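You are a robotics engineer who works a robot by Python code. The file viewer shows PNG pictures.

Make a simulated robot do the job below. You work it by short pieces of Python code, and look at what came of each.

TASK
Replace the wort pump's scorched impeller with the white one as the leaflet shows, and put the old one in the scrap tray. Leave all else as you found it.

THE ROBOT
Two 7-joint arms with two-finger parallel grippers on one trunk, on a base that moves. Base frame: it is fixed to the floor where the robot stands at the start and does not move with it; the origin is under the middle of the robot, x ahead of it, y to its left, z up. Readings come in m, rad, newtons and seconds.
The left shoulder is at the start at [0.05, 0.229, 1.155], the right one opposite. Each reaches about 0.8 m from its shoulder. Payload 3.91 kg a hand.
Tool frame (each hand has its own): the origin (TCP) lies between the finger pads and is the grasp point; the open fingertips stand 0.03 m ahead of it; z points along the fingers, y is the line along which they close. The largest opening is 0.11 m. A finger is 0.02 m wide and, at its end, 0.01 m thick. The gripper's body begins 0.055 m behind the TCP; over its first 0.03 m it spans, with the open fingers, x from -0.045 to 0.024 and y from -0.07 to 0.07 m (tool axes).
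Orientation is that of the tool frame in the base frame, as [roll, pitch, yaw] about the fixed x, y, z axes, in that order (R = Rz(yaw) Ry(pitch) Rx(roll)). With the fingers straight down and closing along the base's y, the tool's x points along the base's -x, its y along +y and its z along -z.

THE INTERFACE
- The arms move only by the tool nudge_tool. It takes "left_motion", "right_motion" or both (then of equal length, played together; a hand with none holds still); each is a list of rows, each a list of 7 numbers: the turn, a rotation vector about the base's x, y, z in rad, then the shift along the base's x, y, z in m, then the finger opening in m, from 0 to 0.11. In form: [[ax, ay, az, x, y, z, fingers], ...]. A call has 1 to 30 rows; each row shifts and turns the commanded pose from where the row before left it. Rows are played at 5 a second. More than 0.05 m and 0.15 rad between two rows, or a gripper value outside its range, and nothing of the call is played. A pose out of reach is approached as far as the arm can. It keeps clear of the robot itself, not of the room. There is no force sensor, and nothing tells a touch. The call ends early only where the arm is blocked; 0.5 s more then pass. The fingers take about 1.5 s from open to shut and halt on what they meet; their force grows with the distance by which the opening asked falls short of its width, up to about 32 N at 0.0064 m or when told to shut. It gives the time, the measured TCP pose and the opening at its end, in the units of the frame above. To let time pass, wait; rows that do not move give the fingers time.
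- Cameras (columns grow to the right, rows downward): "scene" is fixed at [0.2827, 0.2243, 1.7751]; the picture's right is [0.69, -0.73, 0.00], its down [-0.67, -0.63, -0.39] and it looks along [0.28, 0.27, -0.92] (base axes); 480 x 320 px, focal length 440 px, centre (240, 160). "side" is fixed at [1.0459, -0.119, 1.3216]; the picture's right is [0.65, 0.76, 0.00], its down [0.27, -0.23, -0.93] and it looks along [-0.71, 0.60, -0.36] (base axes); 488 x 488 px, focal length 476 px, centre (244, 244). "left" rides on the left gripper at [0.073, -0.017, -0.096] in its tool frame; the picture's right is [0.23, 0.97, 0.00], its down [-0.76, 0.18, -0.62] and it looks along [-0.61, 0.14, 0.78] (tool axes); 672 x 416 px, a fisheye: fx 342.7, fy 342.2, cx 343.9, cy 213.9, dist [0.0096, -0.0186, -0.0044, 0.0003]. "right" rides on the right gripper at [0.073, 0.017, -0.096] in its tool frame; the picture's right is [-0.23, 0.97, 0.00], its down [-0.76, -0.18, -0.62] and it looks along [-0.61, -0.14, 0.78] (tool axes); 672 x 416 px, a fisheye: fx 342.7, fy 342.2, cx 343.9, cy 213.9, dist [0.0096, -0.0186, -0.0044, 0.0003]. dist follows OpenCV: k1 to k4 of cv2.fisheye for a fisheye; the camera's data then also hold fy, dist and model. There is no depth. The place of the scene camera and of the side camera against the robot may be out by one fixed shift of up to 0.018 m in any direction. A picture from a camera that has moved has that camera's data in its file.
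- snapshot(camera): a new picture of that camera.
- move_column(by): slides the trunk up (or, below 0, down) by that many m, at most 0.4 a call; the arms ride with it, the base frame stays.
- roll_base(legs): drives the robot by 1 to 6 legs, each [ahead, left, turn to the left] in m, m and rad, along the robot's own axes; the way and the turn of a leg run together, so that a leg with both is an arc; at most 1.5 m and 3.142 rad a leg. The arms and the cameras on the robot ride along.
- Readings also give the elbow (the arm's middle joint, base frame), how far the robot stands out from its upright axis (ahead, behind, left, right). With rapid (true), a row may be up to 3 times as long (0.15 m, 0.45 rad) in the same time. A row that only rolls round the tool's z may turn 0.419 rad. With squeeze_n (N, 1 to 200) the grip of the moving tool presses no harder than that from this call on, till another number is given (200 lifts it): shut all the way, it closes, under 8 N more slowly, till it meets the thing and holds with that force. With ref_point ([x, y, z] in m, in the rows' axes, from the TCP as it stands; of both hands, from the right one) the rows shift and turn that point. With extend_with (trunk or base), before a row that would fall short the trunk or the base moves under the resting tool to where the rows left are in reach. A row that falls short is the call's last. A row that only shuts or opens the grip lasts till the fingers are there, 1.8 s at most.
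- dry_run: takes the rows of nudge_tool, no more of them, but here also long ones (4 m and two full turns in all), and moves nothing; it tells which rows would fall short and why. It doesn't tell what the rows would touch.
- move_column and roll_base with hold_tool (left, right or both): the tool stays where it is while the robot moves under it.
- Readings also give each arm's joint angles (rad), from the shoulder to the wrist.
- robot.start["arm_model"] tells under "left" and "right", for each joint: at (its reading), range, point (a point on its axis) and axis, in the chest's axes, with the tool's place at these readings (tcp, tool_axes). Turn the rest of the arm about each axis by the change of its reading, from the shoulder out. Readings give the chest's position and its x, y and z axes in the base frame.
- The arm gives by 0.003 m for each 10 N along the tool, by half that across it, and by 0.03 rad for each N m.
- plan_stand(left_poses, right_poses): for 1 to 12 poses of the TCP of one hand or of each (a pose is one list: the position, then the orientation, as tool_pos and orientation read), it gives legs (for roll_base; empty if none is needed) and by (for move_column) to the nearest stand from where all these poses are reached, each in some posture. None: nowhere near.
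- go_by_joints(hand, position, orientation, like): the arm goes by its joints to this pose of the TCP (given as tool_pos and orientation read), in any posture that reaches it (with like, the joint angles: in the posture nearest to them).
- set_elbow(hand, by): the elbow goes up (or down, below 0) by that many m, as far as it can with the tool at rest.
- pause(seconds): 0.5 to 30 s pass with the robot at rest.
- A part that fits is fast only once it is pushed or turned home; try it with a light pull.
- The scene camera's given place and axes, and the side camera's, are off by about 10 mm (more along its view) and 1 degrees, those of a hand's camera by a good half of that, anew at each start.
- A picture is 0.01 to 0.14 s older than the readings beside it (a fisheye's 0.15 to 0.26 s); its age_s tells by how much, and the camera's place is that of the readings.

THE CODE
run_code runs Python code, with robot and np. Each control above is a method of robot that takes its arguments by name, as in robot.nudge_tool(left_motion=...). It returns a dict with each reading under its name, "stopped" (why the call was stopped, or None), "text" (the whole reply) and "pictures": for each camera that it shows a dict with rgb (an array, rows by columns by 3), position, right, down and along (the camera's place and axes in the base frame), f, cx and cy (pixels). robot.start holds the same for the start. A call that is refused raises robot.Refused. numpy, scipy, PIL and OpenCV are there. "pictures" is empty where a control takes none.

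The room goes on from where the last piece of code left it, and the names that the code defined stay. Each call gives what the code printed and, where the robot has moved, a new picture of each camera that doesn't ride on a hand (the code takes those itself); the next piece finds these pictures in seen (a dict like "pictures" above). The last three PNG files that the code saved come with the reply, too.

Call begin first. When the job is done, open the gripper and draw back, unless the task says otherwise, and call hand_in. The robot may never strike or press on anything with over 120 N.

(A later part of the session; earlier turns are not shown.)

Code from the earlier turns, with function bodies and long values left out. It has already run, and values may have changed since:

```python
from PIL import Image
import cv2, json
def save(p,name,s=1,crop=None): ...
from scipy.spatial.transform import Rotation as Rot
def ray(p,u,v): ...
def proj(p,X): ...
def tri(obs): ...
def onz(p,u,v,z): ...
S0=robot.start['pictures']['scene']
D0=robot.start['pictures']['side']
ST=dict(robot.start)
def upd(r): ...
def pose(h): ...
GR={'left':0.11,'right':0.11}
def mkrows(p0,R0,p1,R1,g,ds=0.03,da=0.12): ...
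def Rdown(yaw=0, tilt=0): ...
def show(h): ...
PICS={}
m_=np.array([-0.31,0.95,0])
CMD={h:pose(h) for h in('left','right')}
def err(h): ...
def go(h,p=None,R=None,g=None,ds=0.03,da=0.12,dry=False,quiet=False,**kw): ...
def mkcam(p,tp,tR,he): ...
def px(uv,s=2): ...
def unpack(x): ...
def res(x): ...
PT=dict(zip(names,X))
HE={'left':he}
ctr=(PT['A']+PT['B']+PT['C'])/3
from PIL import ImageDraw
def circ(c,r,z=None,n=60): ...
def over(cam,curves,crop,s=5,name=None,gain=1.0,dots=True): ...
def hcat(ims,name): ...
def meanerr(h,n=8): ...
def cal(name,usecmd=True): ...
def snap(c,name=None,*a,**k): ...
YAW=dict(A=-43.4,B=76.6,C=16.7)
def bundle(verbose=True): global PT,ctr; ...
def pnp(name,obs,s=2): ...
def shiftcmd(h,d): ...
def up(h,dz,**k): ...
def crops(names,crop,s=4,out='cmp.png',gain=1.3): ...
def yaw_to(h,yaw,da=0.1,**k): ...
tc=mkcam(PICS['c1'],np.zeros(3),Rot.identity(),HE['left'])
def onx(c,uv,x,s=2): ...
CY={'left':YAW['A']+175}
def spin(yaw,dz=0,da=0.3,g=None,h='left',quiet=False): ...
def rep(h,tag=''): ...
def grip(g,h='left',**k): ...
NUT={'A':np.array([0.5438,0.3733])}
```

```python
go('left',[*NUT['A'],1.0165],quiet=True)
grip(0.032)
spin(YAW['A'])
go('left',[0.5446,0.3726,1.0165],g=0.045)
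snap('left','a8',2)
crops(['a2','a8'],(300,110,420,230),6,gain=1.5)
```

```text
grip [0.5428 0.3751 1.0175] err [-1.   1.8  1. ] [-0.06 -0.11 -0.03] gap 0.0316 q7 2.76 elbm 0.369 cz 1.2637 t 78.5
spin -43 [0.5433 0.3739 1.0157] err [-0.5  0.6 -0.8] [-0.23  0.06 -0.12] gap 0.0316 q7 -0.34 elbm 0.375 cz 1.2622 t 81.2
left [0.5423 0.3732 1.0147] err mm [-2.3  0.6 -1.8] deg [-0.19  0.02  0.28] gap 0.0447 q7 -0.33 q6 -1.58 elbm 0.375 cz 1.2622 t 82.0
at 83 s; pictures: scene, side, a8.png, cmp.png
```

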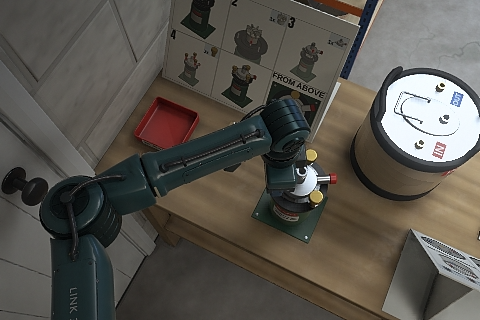

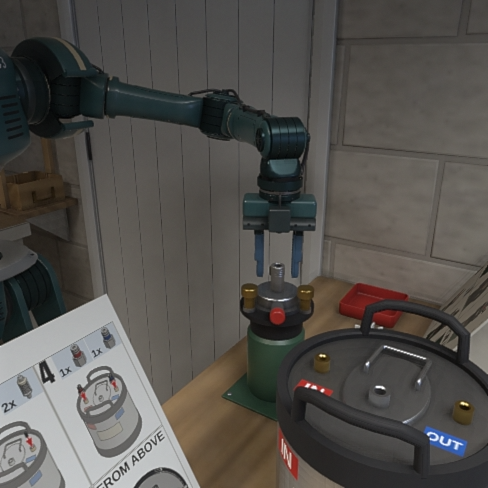

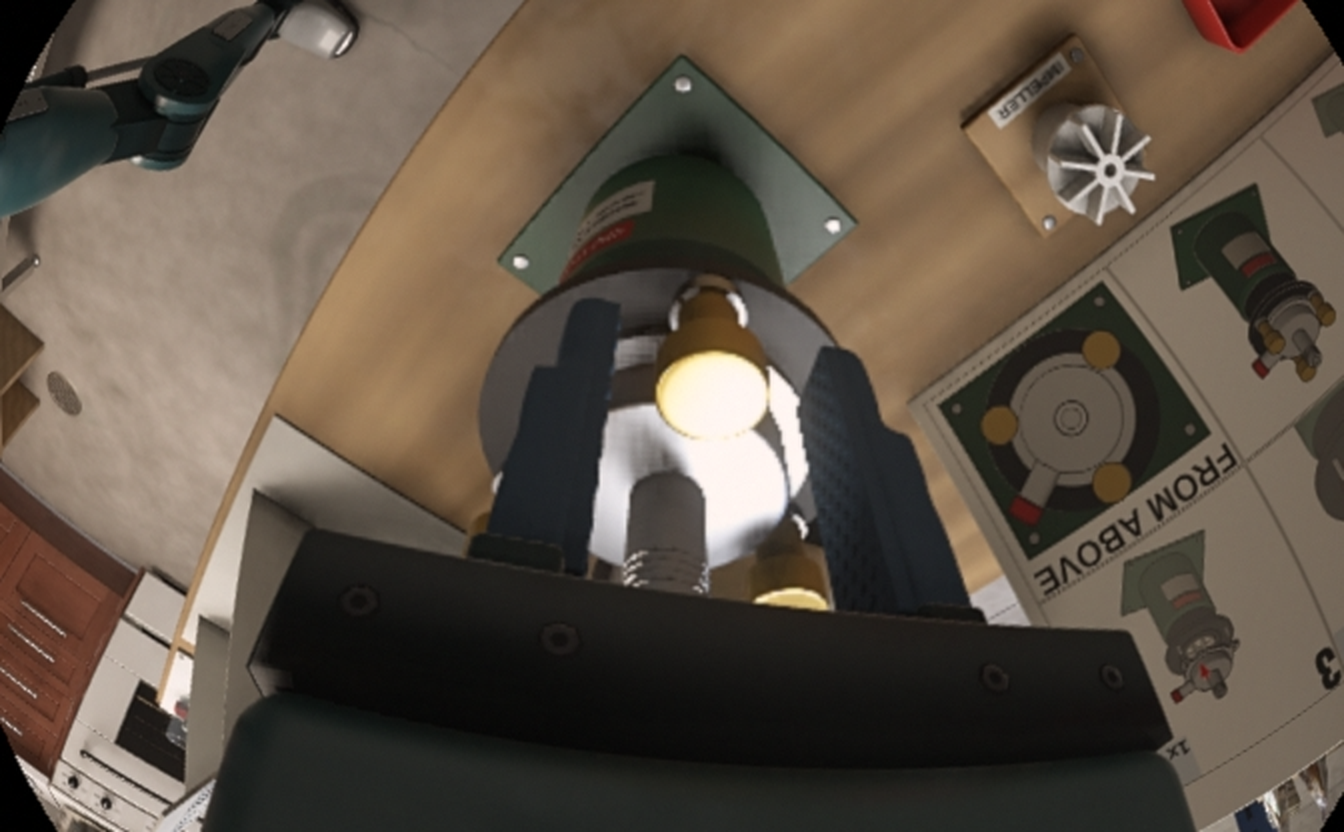

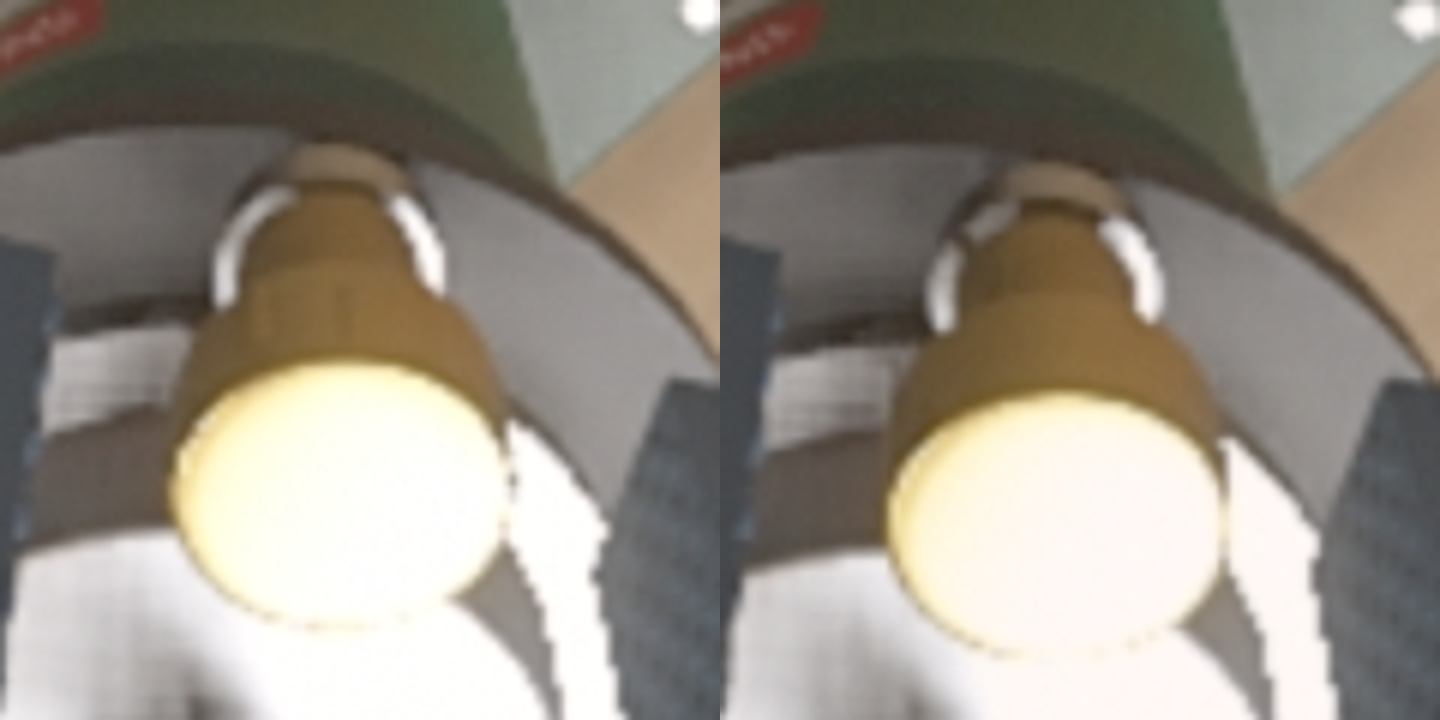

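```python
go('left',[0.5446,0.3726,1.09],g=0.11)
go('left',[0.5471,0.3295,1.09],Rdown(18,0));CY['left']=18
go('left',[0.5471,0.3295,1.0746],Rdown(18,35))
snap('left','a9',2)
hcat([over(PICS[n],[],(410,30,490,130),9,gain=1.8) for n in ['c4','a9']],'cmp.png')
hcat([over(PICS[n],[],(255,0,335,100),9,gain=1.8) for n in ['c4','a9']],'cmp2.png')
```

```text
left [0.5457 0.373  1.0918] err mm [1.1 0.4 1.8] deg [-0.14 -0.02  0.28] gap 0.1099 q7 -0.32 q6 -1.74 elbm 0.370 cz 1.2532 t 83.7
left [0.5476 0.3291 1.0895] err mm [ 0.5 -0.4 -0.5] deg [ 0.1  -0.03  0.14] gap 0.1099 q7 0.87 q6 -1.76 elbm 0.358 cz 1.2555 t 85.9
left [0.5466 0.3305 1.0748] err mm [-0.5  1.   0.2] deg [-0.22 -0.02  0.22] gap 0.1099 q7 1.16 q6 -1.40 elbm 0.408 cz 1.2566 t 87.6
at 88 s; pictures: scene, side, a9.png, cmp.png, cmp2.png
```

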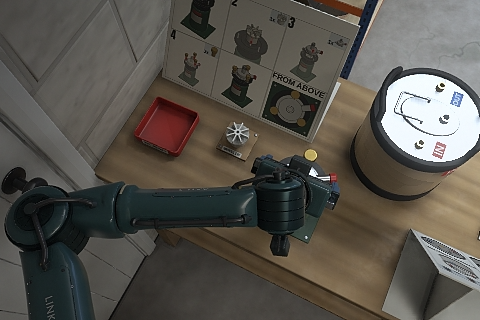

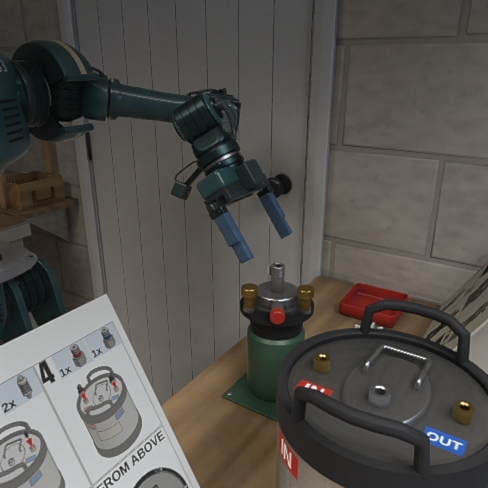

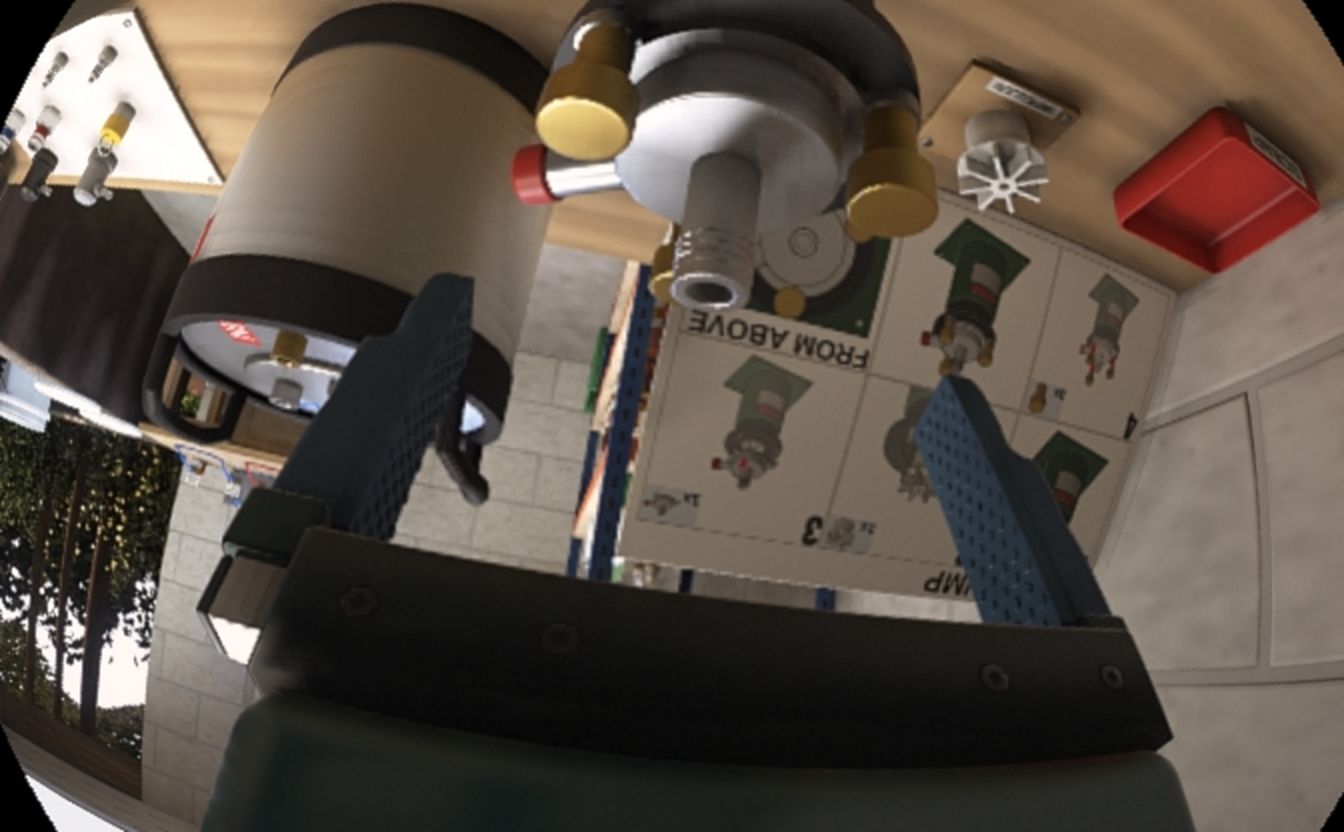

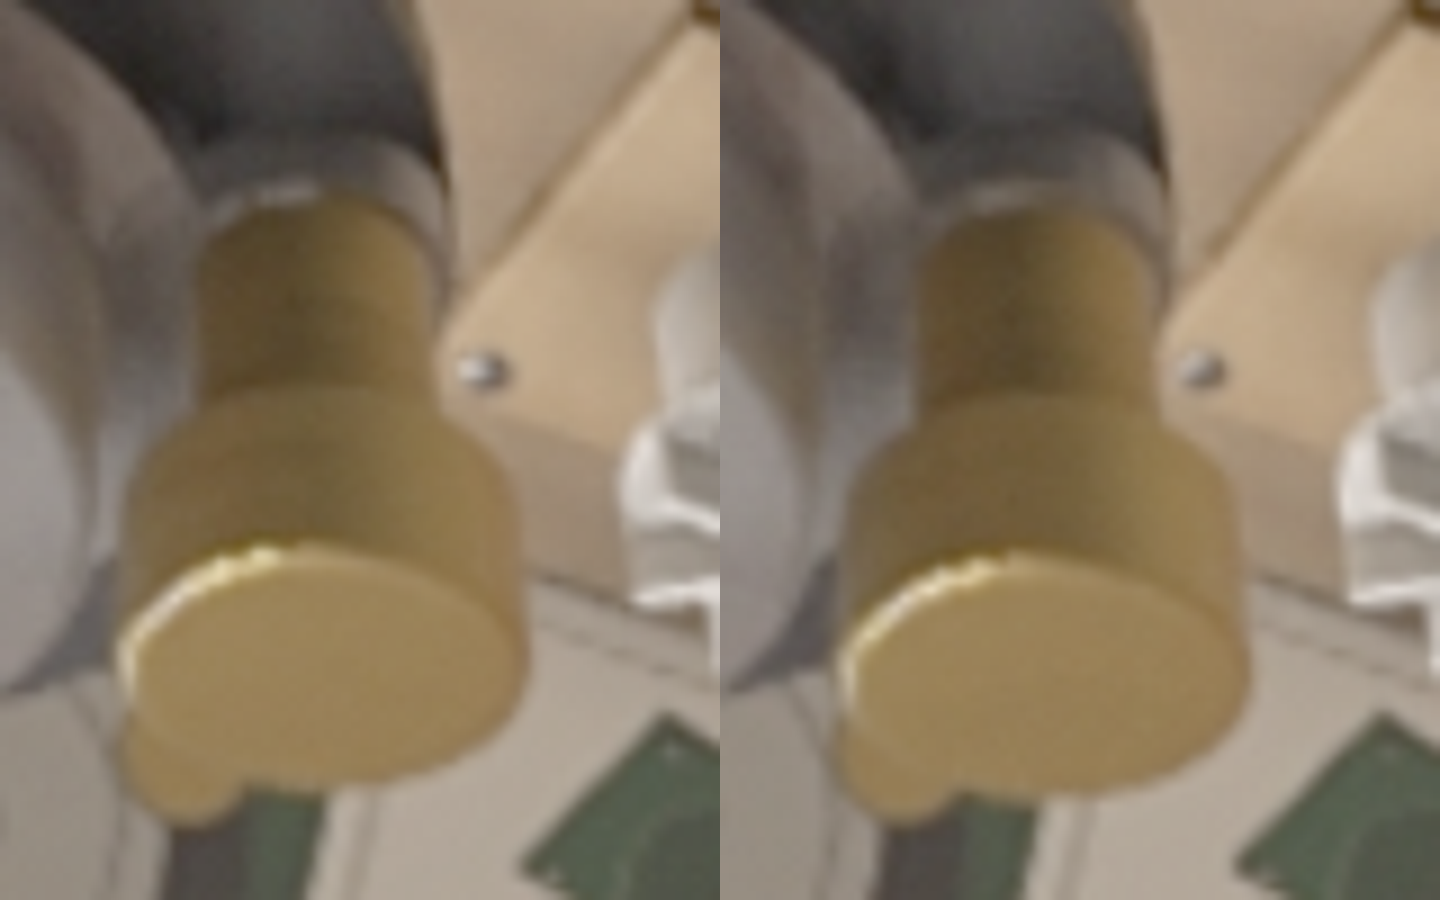

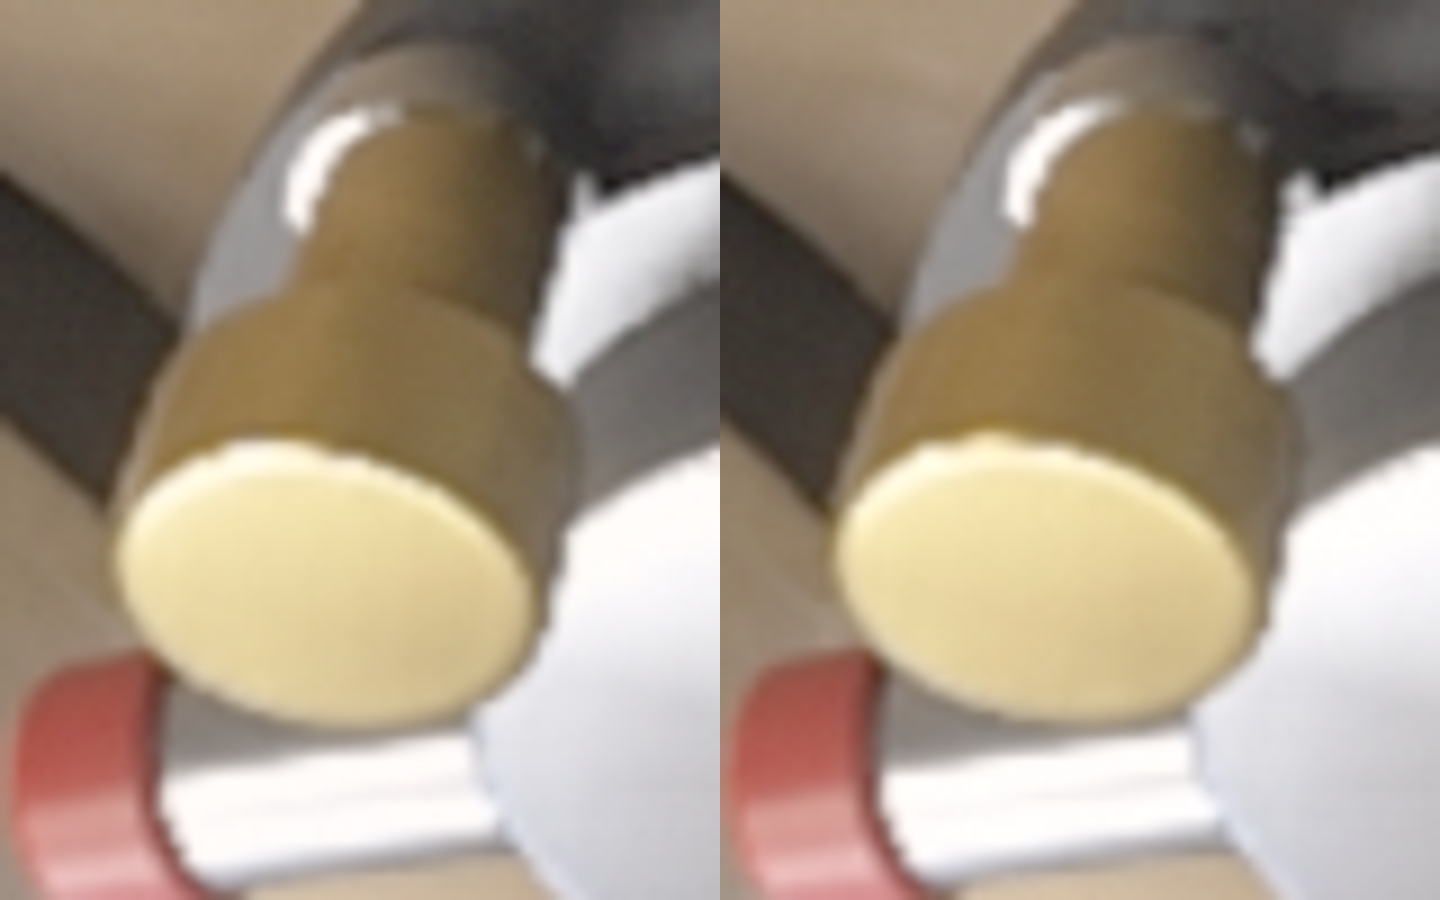

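```python
import datetime
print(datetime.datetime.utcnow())
def sideview(name):
    go('left',[*CMD['left'][0][:2],1.09],g=0.11,quiet=True)
    if CY['left']!=18: spin(18,quiet=True)
    go('left',[0.5471,0.3295,1.09],quiet=True)
    go('left',[0.5471,0.3295,1.0746],Rdown(18,35),quiet=True)
    snap('left',name,2)
    go('left',[0.5471,0.3295,1.09],Rdown(18,0),quiet=True)
go('left',[0.5471,0.3295,1.09],Rdown(18,0),quiet=True)
go('left',[*NUT['A'],1.09],g=0.032,quiet=True)
spin(-180)
go('left',[*NUT['A'],1.0172])
for i in range(2):
    grip(0.0)
    up('left',0.0005,quiet=True)
    spin(135,da=0.25)
    z0=pose('left')[0][2]
    up('left',0.002,ds=0.002);dz=pose('left')[0][2]-z0
    if dz>0.0012: print('FREE?');break
    up('left',-0.002,quiet=True)
    grip(0.032)
    if i==0: spin(-180)
else:
    sideview('a10')
    hcat([over(PICS[n],[],(410,30,490,130),6,gain=1.8) for n in ['c4','a9','a10']],'cmp.png')
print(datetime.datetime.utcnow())
```

```text
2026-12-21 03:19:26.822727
spin -180 [0.5442 0.3763 1.089 ] err [ 0.4  3.  -1. ] [ 0.21 -0.11 -0.17] gap 0.0318 q7 -2.71 elbm 0.377 cz 1.249 t 93.7
left [0.5449 0.3729 1.014 ] err mm [ 1.1 -0.4 -3.2] deg [ 0.15 -0.06  0.11] gap 0.0318 q7 -2.71 q6 -1.62 elbm 0.375 cz 1.242 t 94.7
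grip [0.5448 0.3727 1.014 ] err [ 1.  -0.6 -3.2] [ 0.03 -0.17  0.23] gap 0.0239 q7 -2.71 elbm 0.375 cz 1.242 t 95.2
spin 135 [0.5433 0.3739 1.0153] err [-0.5  0.6 -2.4] [-0.14 -0.19  0.02] gap 0.0239 q7 2.74 elbm 0.359 cz 1.2397 t 100.4
left [0.5434 0.3739 1.0153] err mm [-0.4  0.6 -4.4] deg [-0.14 -0.19  0.14] gap 0.0239 q7 2.74 q6 -1.79 elbm 0.366 cz 1.2397 t 100.9
grip [0.5441 0.375  1.0191] err [0.3 1.7 1.4] [-0.1  -0.39  0.42] gap 0.0321 q7 2.74 elbm 0.361 cz 1.2398 t 102.0
spin -180 [0.5435 0.3743 1.016 ] err [-0.3  1.  -1.7] [ 0.03  0.06 -0.  ] gap 0.0321 q7 -2.71 elbm 0.375 cz 1.2384 t 106.1
grip [0.5442 0.373  1.0158] err [ 0.4 -0.3 -1.9] [-0.03  0.06 -0.11] gap 0.0238 q7 -2.71 elbm 0.376 cz 1.2384 t 106.9
spin 135 [0.5433 0.3738 1.0165] err [-0.5  0.5 -1.7] [-0.02  0.02  0.19] gap 0.0238 q7 2.74 elbm 0.362 cz 1.241 t 112.1
left [0.5433 0.3738 1.0165] err mm [-0.5  0.5 -3.7] deg [0.02 0.06 0.19] gap 0.0238 q7 2.74 q6 -1.80 elbm 0.362 cz 1.2409 t 112.6
grip [0.5438 0.3764 1.0182] err [0.  3.1 0. ] [0.15 0.02 0.25] gap 0.0317 q7 2.74 elbm 0.362 cz 1.241 t 113.7
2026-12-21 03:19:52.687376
at 121 s; pictures: scene, side, a10.png, cmp.png
```

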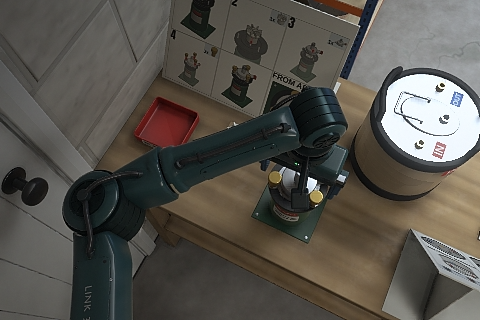

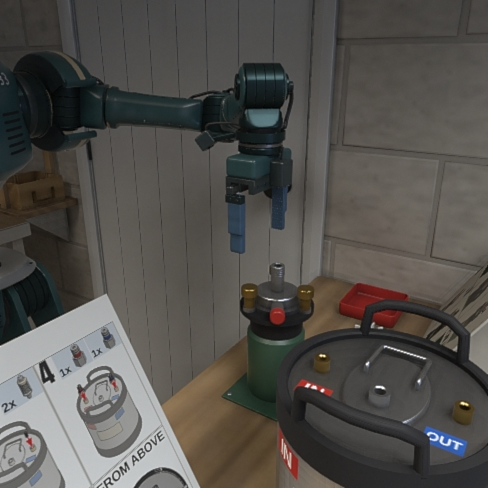

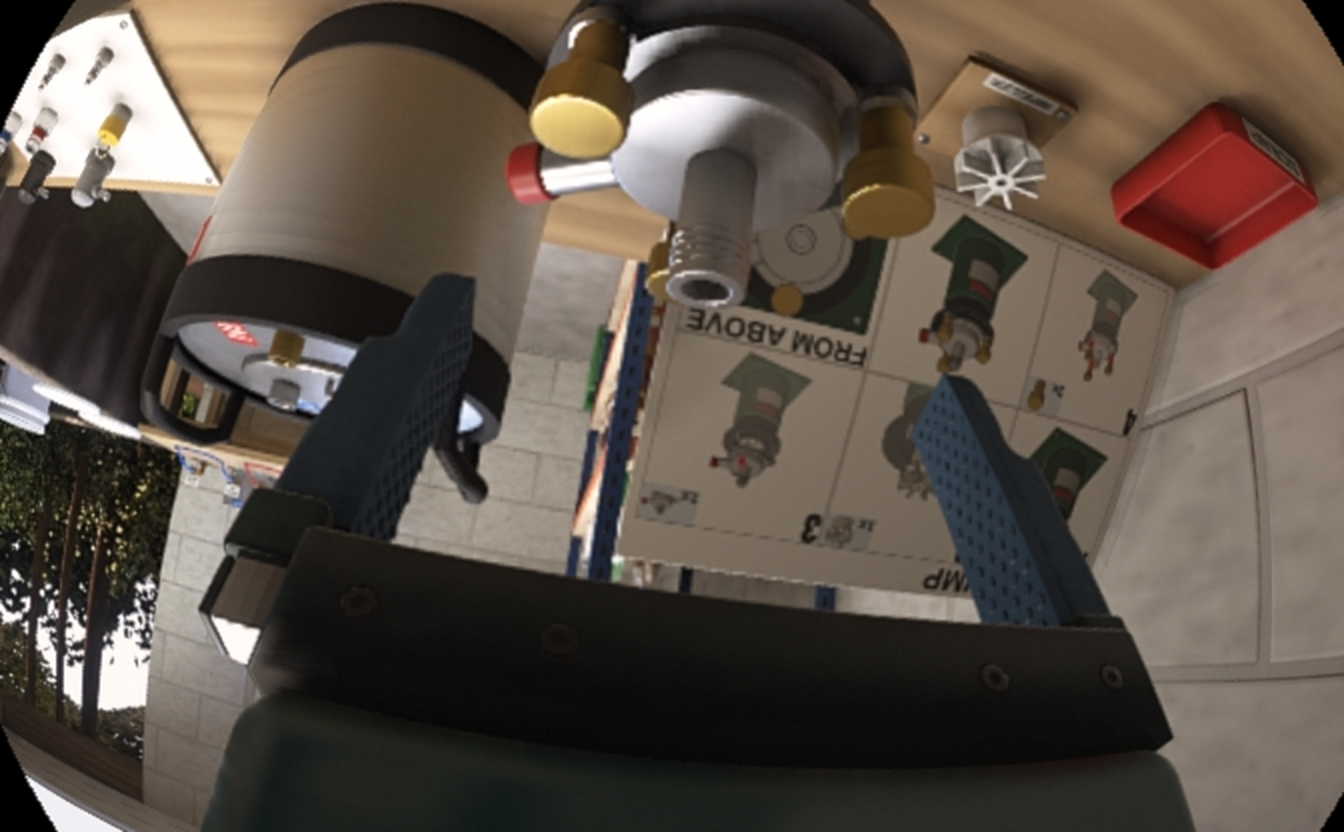

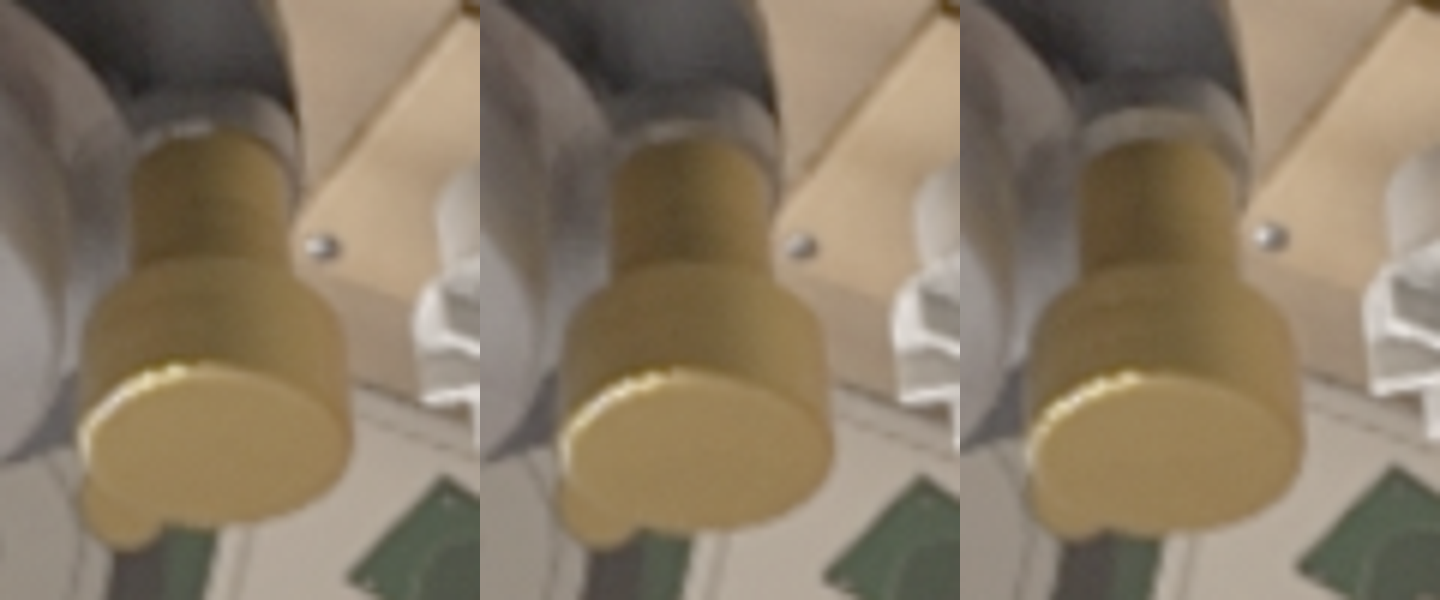

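```python
TURN={'A':1120.,'B':0.,'C':0.};PITCH=0.0007
Y0,Y1=-180,135
def unscrew(n,maxs=6):
    # hand open, round the nut
    for i in range(maxs):
        if CY['left']!=Y0: spin(Y0,quiet=True)
        go('left',[*NUT[n],1.0168+TURN[n]/360*PITCH],quiet=True)
        go('left',g=0.0,quiet=True);za=pose('left')[0][2];gp=ST['left_finger_gap']
        if not 0.022<gp<0.026: print('bad grip',gp);return None
        up('left',0.0012,quiet=True)
        spin(Y1,da=0.25,quiet=True);TURN[n]+=Y1-Y0
        p0=pose('left')[0];ez=err('left')[0]
        up('left',0.003,ds=0.003,quiet=True);d=pose('left')[0]-p0
        print(n,'turns %.2f'%(TURN[n]/360),'z',za,p0[2],'err',np.round(ez,1),'pull',np.round(d*1000,1),'gap',gp,ST['left_finger_gap'],'t',ST['time'])
        if np.abs(d).max()>0.0006: print('FREE?');return True
        up('left',-0.0035,quiet=True)
        go('left',g=0.032,quiet=True)
    return False
go('left',[*NUT['A'],1.09],g=0.032,quiet=True)
spin(Y0)
fr=unscrew('A',5)
snap('left','a11',2)
```

```text
spin -180 [0.5456 0.3746 1.0885] err [ 1.8  1.3 -1.5] [ 0.15 -0.06  0.17] gap 0.032 q7 -2.70 elbm 0.374 cz 1.2424 t 125.1
A turns 3.99 z 1.0194 1.018 err [-0.8  0.3 -2.2] pull [0.1 0.  0. ] gap 0.0237 0.0237 t 132.4
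A turns 4.86 z 1.0201 1.0201 err [ 0.7  0.2 -0.7] pull [-0.1  1.2  2.8] gap 0.0238 0.0237 t 144.5
FREE?
at 145 s; pictures: scene, side, a11.png
```

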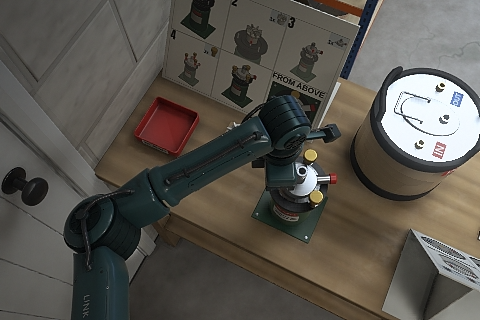

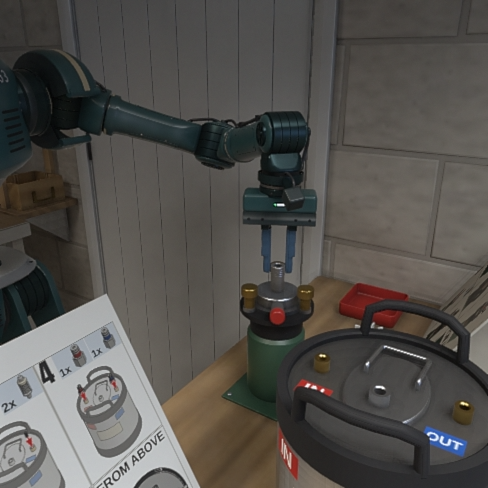

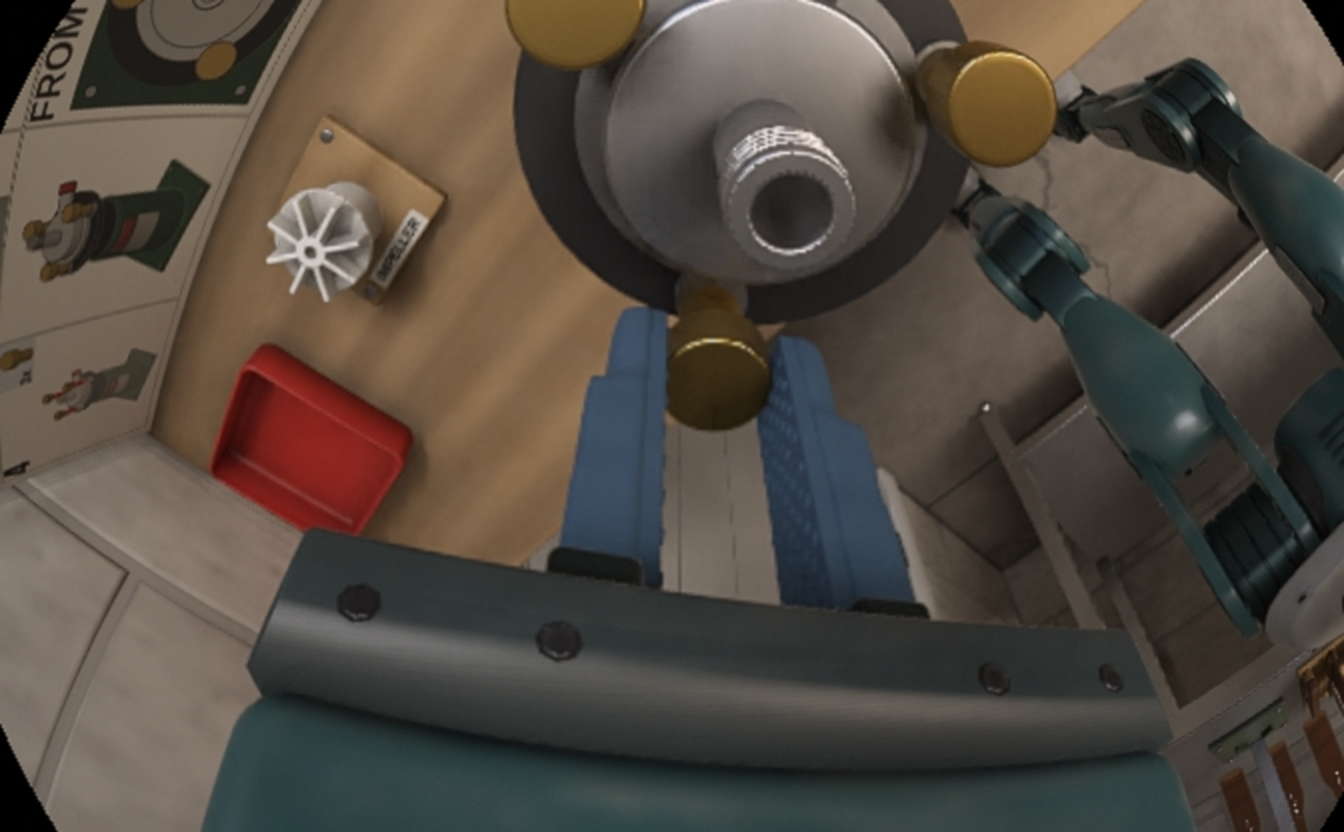

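```python
print(CMD['left'][0])
up('left',0.004,ds=0.002)
up('left',0.004,ds=0.002)
if abs(err('left')[0][2])<3.5:
    up('left',0.022,ds=0.004)
    snap('left','a12',2)
    spin(YAW['A'])
    snap('left','a13',2)
```

```text
[0.5438 0.3733 1.0238]
left [0.5438 0.3743 1.0269] err mm [ 0.   1.  -0.9] deg [-0.23 -0.1   0.02] gap 0.0237 q7 2.74 q6 -1.81 elbm 0.363 cz 1.2403 t 145.8
left [0.5442 0.3756 1.0322] err mm [0.4 2.3 0.4] deg [-0.14 -0.19  0.08] gap 0.0237 q7 2.74 q6 -1.82 elbm 0.363 cz 1.2403 t 146.7
left [0.545  0.3746 1.052 ] err mm [ 1.2  1.3 -1.8] deg [-0.14 -0.19  0.08] gap 0.0237 q7 2.75 q6 -1.86 elbm 0.360 cz 1.2403 t 148.2
spin -43 [0.5446 0.3752 1.053 ] err [ 0.8  1.9 -0.8] [-0.11  0.18  0.22] gap 0.0237 q7 -0.33 elbm 0.372 cz 1.2403 t 151.4
at 152 s; pictures: scene, side, a12.png, a13.png
```

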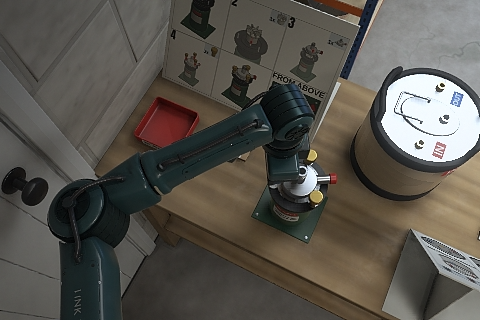

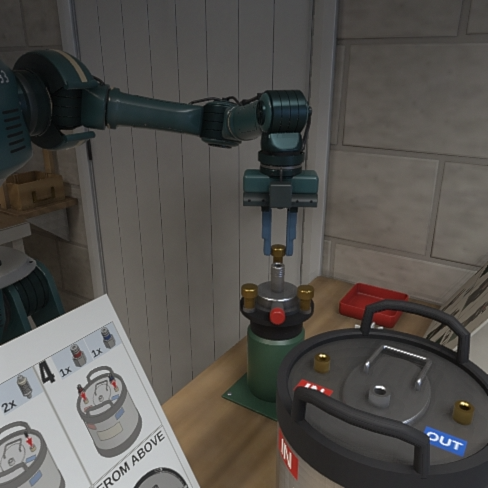

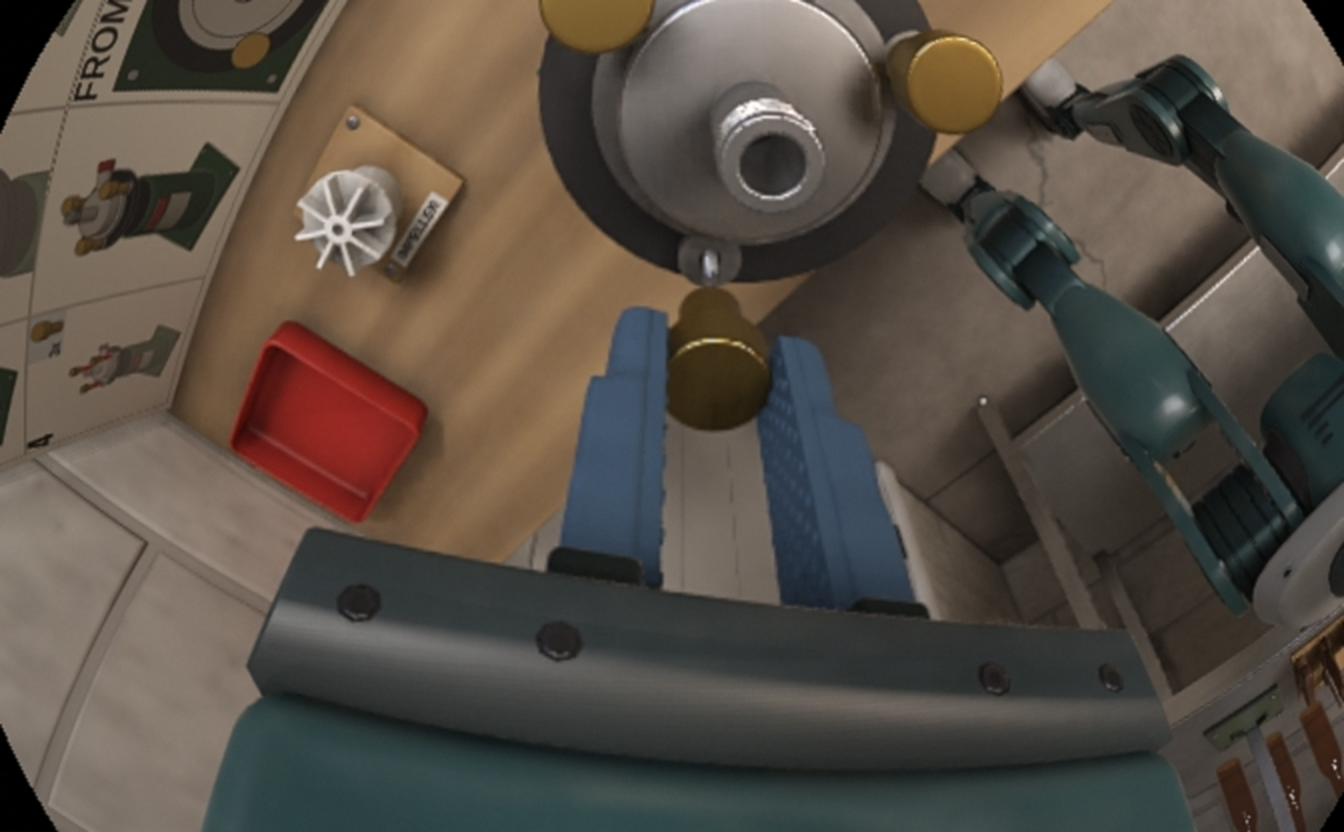

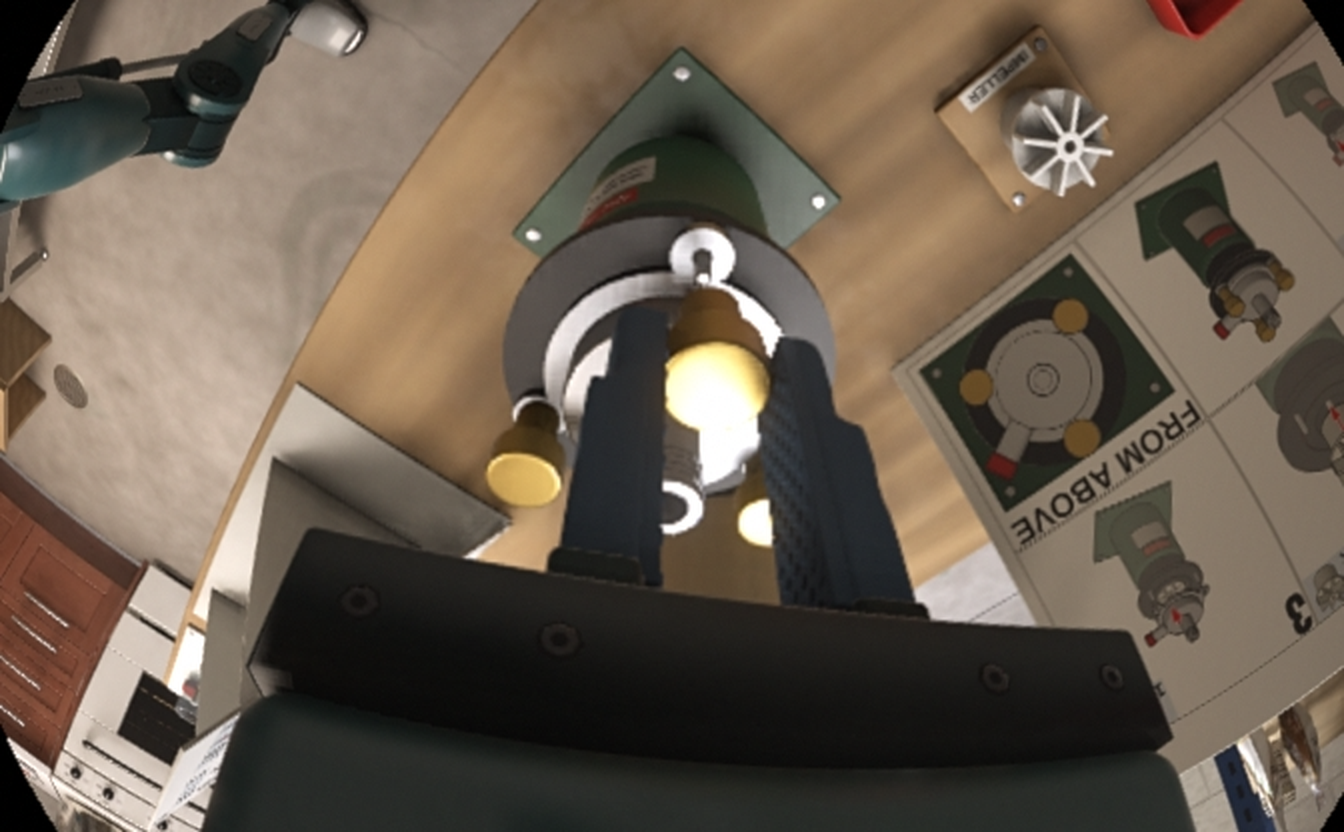

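```python
ang=np.arctan2(*(PT['sBL']-PT['sFL'])[[1,0]]);print(np.degrees(ang), np.degrees(np.arctan2(*(PT['sFL']-PT['sFR'])[[1,0]]))-90)
ang=np.radians(16.7);n_=np.array([np.cos(ang),np.sin(ang),0]);m_=np.array([-np.sin(ang),np.cos(ang),0])
def W(n,m,z): return n*n_+m*m_+np.array([0,0,z])
def NM(P): return np.array([P@n_,P@m_,P[2]])
print('pump',NM(ctr),'imp',NM(PT['imp']))
def ortho(cam,z,n0,n1,m0,m1,res=0.0005,grid=0.05,gain=1.2):
    ns=np.arange(n1,n0,-res);ms=np.arange(m1,m0,-res)
    P=ns[:,None,None]*n_+ms[None,:,None]*m_+np.array([0,0,z])
    uv=proj(cam,P).astype(np.float32)
    a=cv2.remap(np.ascontiguousarray(cam['rgb']).astype(np.uint8),uv[...,0],uv[...,1],cv2.INTER_CUBIC)
    im=Image.fromarray((255*(a/255.)**(1/gain)).astype(np.uint8));dr=ImageDraw.Draw(im)
    if grid:
        for n in np.arange(np.ceil(n0/grid)*grid,n1,grid):
            y=(n1-n)/res;dr.line([0,y,im.width,y],fill='cyan');dr.text((2,y),'%.2f'%n,fill='yellow')
        for m in np.arange(np.ceil(m0/grid)*grid,m1,grid):
            x=(m1-m)/res;dr.line([x,0,x,im.height],fill='cyan');dr.text((x+2,2),'%.2f'%m,fill='yellow')
    return im
ortho(PICS['c6']['cal'],0.803,0.48,0.88,-0.1,0.65).save('o1.png')
print('table corner',NM(tri([(PICS['c6']['cal'],*px((1165,192))),(PICS['c1']['cal'],*px((1283,175))),(PICS['c3']['cal'],*px((890,577)))])[0]))
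print('stand corner',tri([(PICS['c6']['cal'],*px((268,212))),(PICS['c1']['cal'],*px((279,157))),(PICS['c2']['cal'],*px((571,454)))]))
print('plate corner',tri([(PICS['c6']['cal'],*px((730,112))),(PICS['c1']['cal'],*px((838,46))),(PICS['a1']['cal'],*px((686,44)))]))
```

```text
16.70694027657452 16.779561016037846
pump [0.6522 0.1595 0.9978] imp [0.7465 0.3376 0.8555]
table corner [0.5242 0.6046 0.8007]
stand corner (array([0.7117, 0.123 , 0.8253]), [0.0003, 0.0003, 0.0001])
plate corner (array([0.502 , 0.3891, 0.8076]), [0.0008, 0.0005, 0.0011])
at 152 s; pictures: o1.png
```

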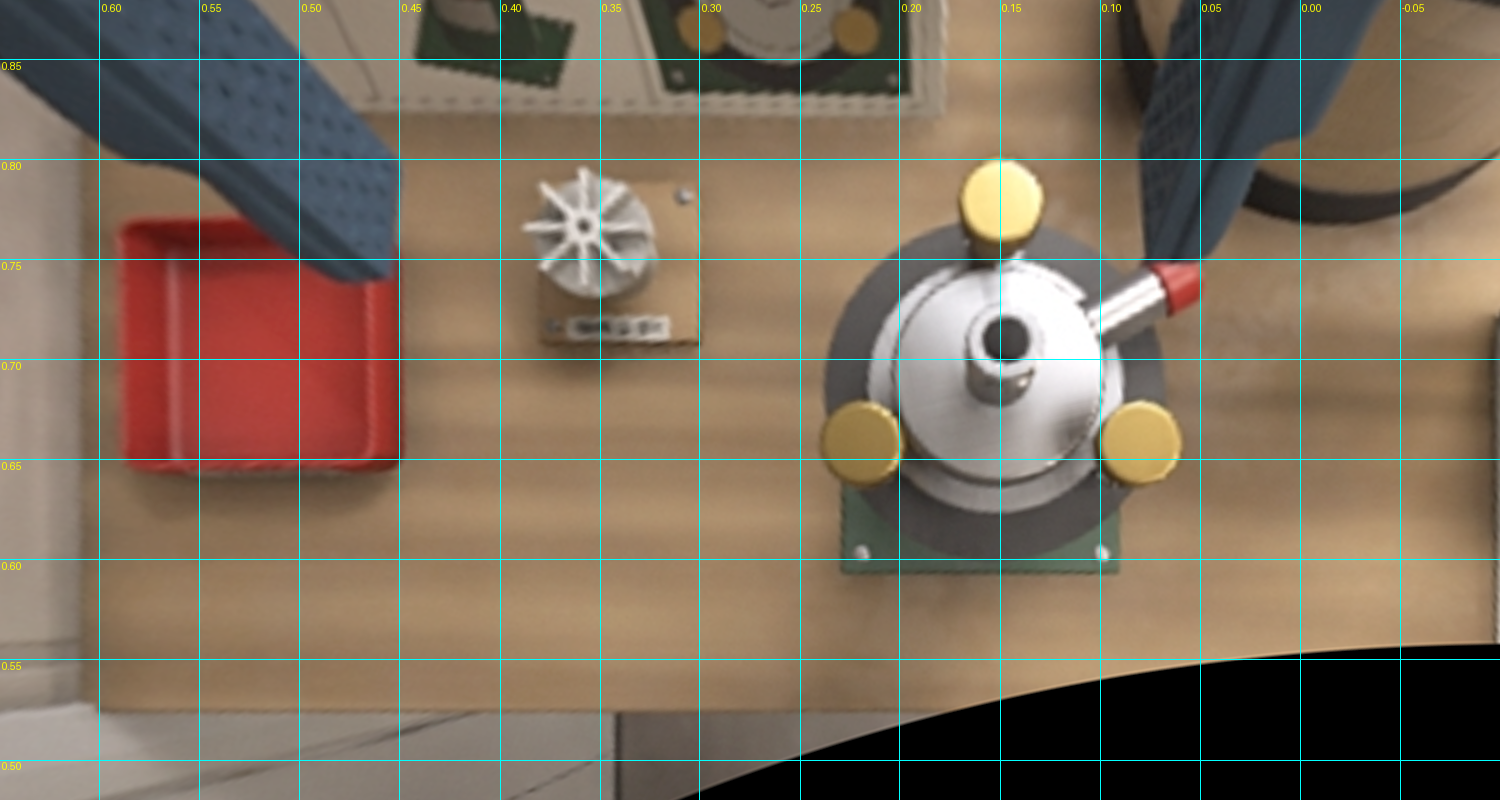

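```python
def touch(zmin,step=0.001,h='left',need=2,verbose=True):
    cnt=0;L=[]
    while CMD[h][0][2]-step>=zmin-1e-9:
        z0=pose(h)[0][2];up(h,-step,quiet=True);z1=pose(h)[0][2]
        L.append((round(float(CMD[h][0][2]),4),float(z1)))
        if z0-z1<0.35*step: cnt+=1
        else: cnt=0
        if cnt>=need: break
    if verbose:print(L)
    return cnt>=need
SPOT={'A':W(0.66,0.41,0),'B':W(0.62,0.41,0),'C':W(0.58,0.41,0)}
up('left',0.02,quiet=True)
spin(16.7)
go('left',SPOT['A']+[0,0,1.07])
go('left',SPOT['A']+[0,0,0.96])
go('left',SPOT['A']+[0,0,0.862],ds=0.015)
snap('left','p1',2)
print(touch(0.846))
snap('left','p2',2)
```

```text
spin 16 [0.5436 0.3737 1.0726] err [-0.2  0.4 -1.2] [-0.05  0.05  0.18] gap 0.0237 q7 0.71 elbm 0.376 cz 1.2417 t 153.6
left [0.5137 0.5813 1.0697] err mm [-0.6 -1.1 -0.3] deg [-0.25 -0.08 -0.05] gap 0.0237 q7 0.08 q6 -1.76 elbm 0.413 cz 1.2407 t 155.7
left [0.5162 0.5851 0.9564] err mm [ 1.9  2.7 -3.6] deg [-0.14 -0.04 -0.05] gap 0.0237 q7 0.04 q6 -1.52 elbm 0.404 cz 1.2407 t 157.0
left [0.5146 0.5828 0.8616] err mm [ 0.3  0.4 -0.4] deg [-0.18  0.07 -0.05] gap 0.0237 q7 -0.04 q6 -1.33 elbm 0.377 cz 1.2407 t 158.8
[(0.861, 0.8602), (0.86, 0.8602), (0.859, 0.8601)]
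True
at 161 s; pictures: scene, side, p1.png, p2.png
```

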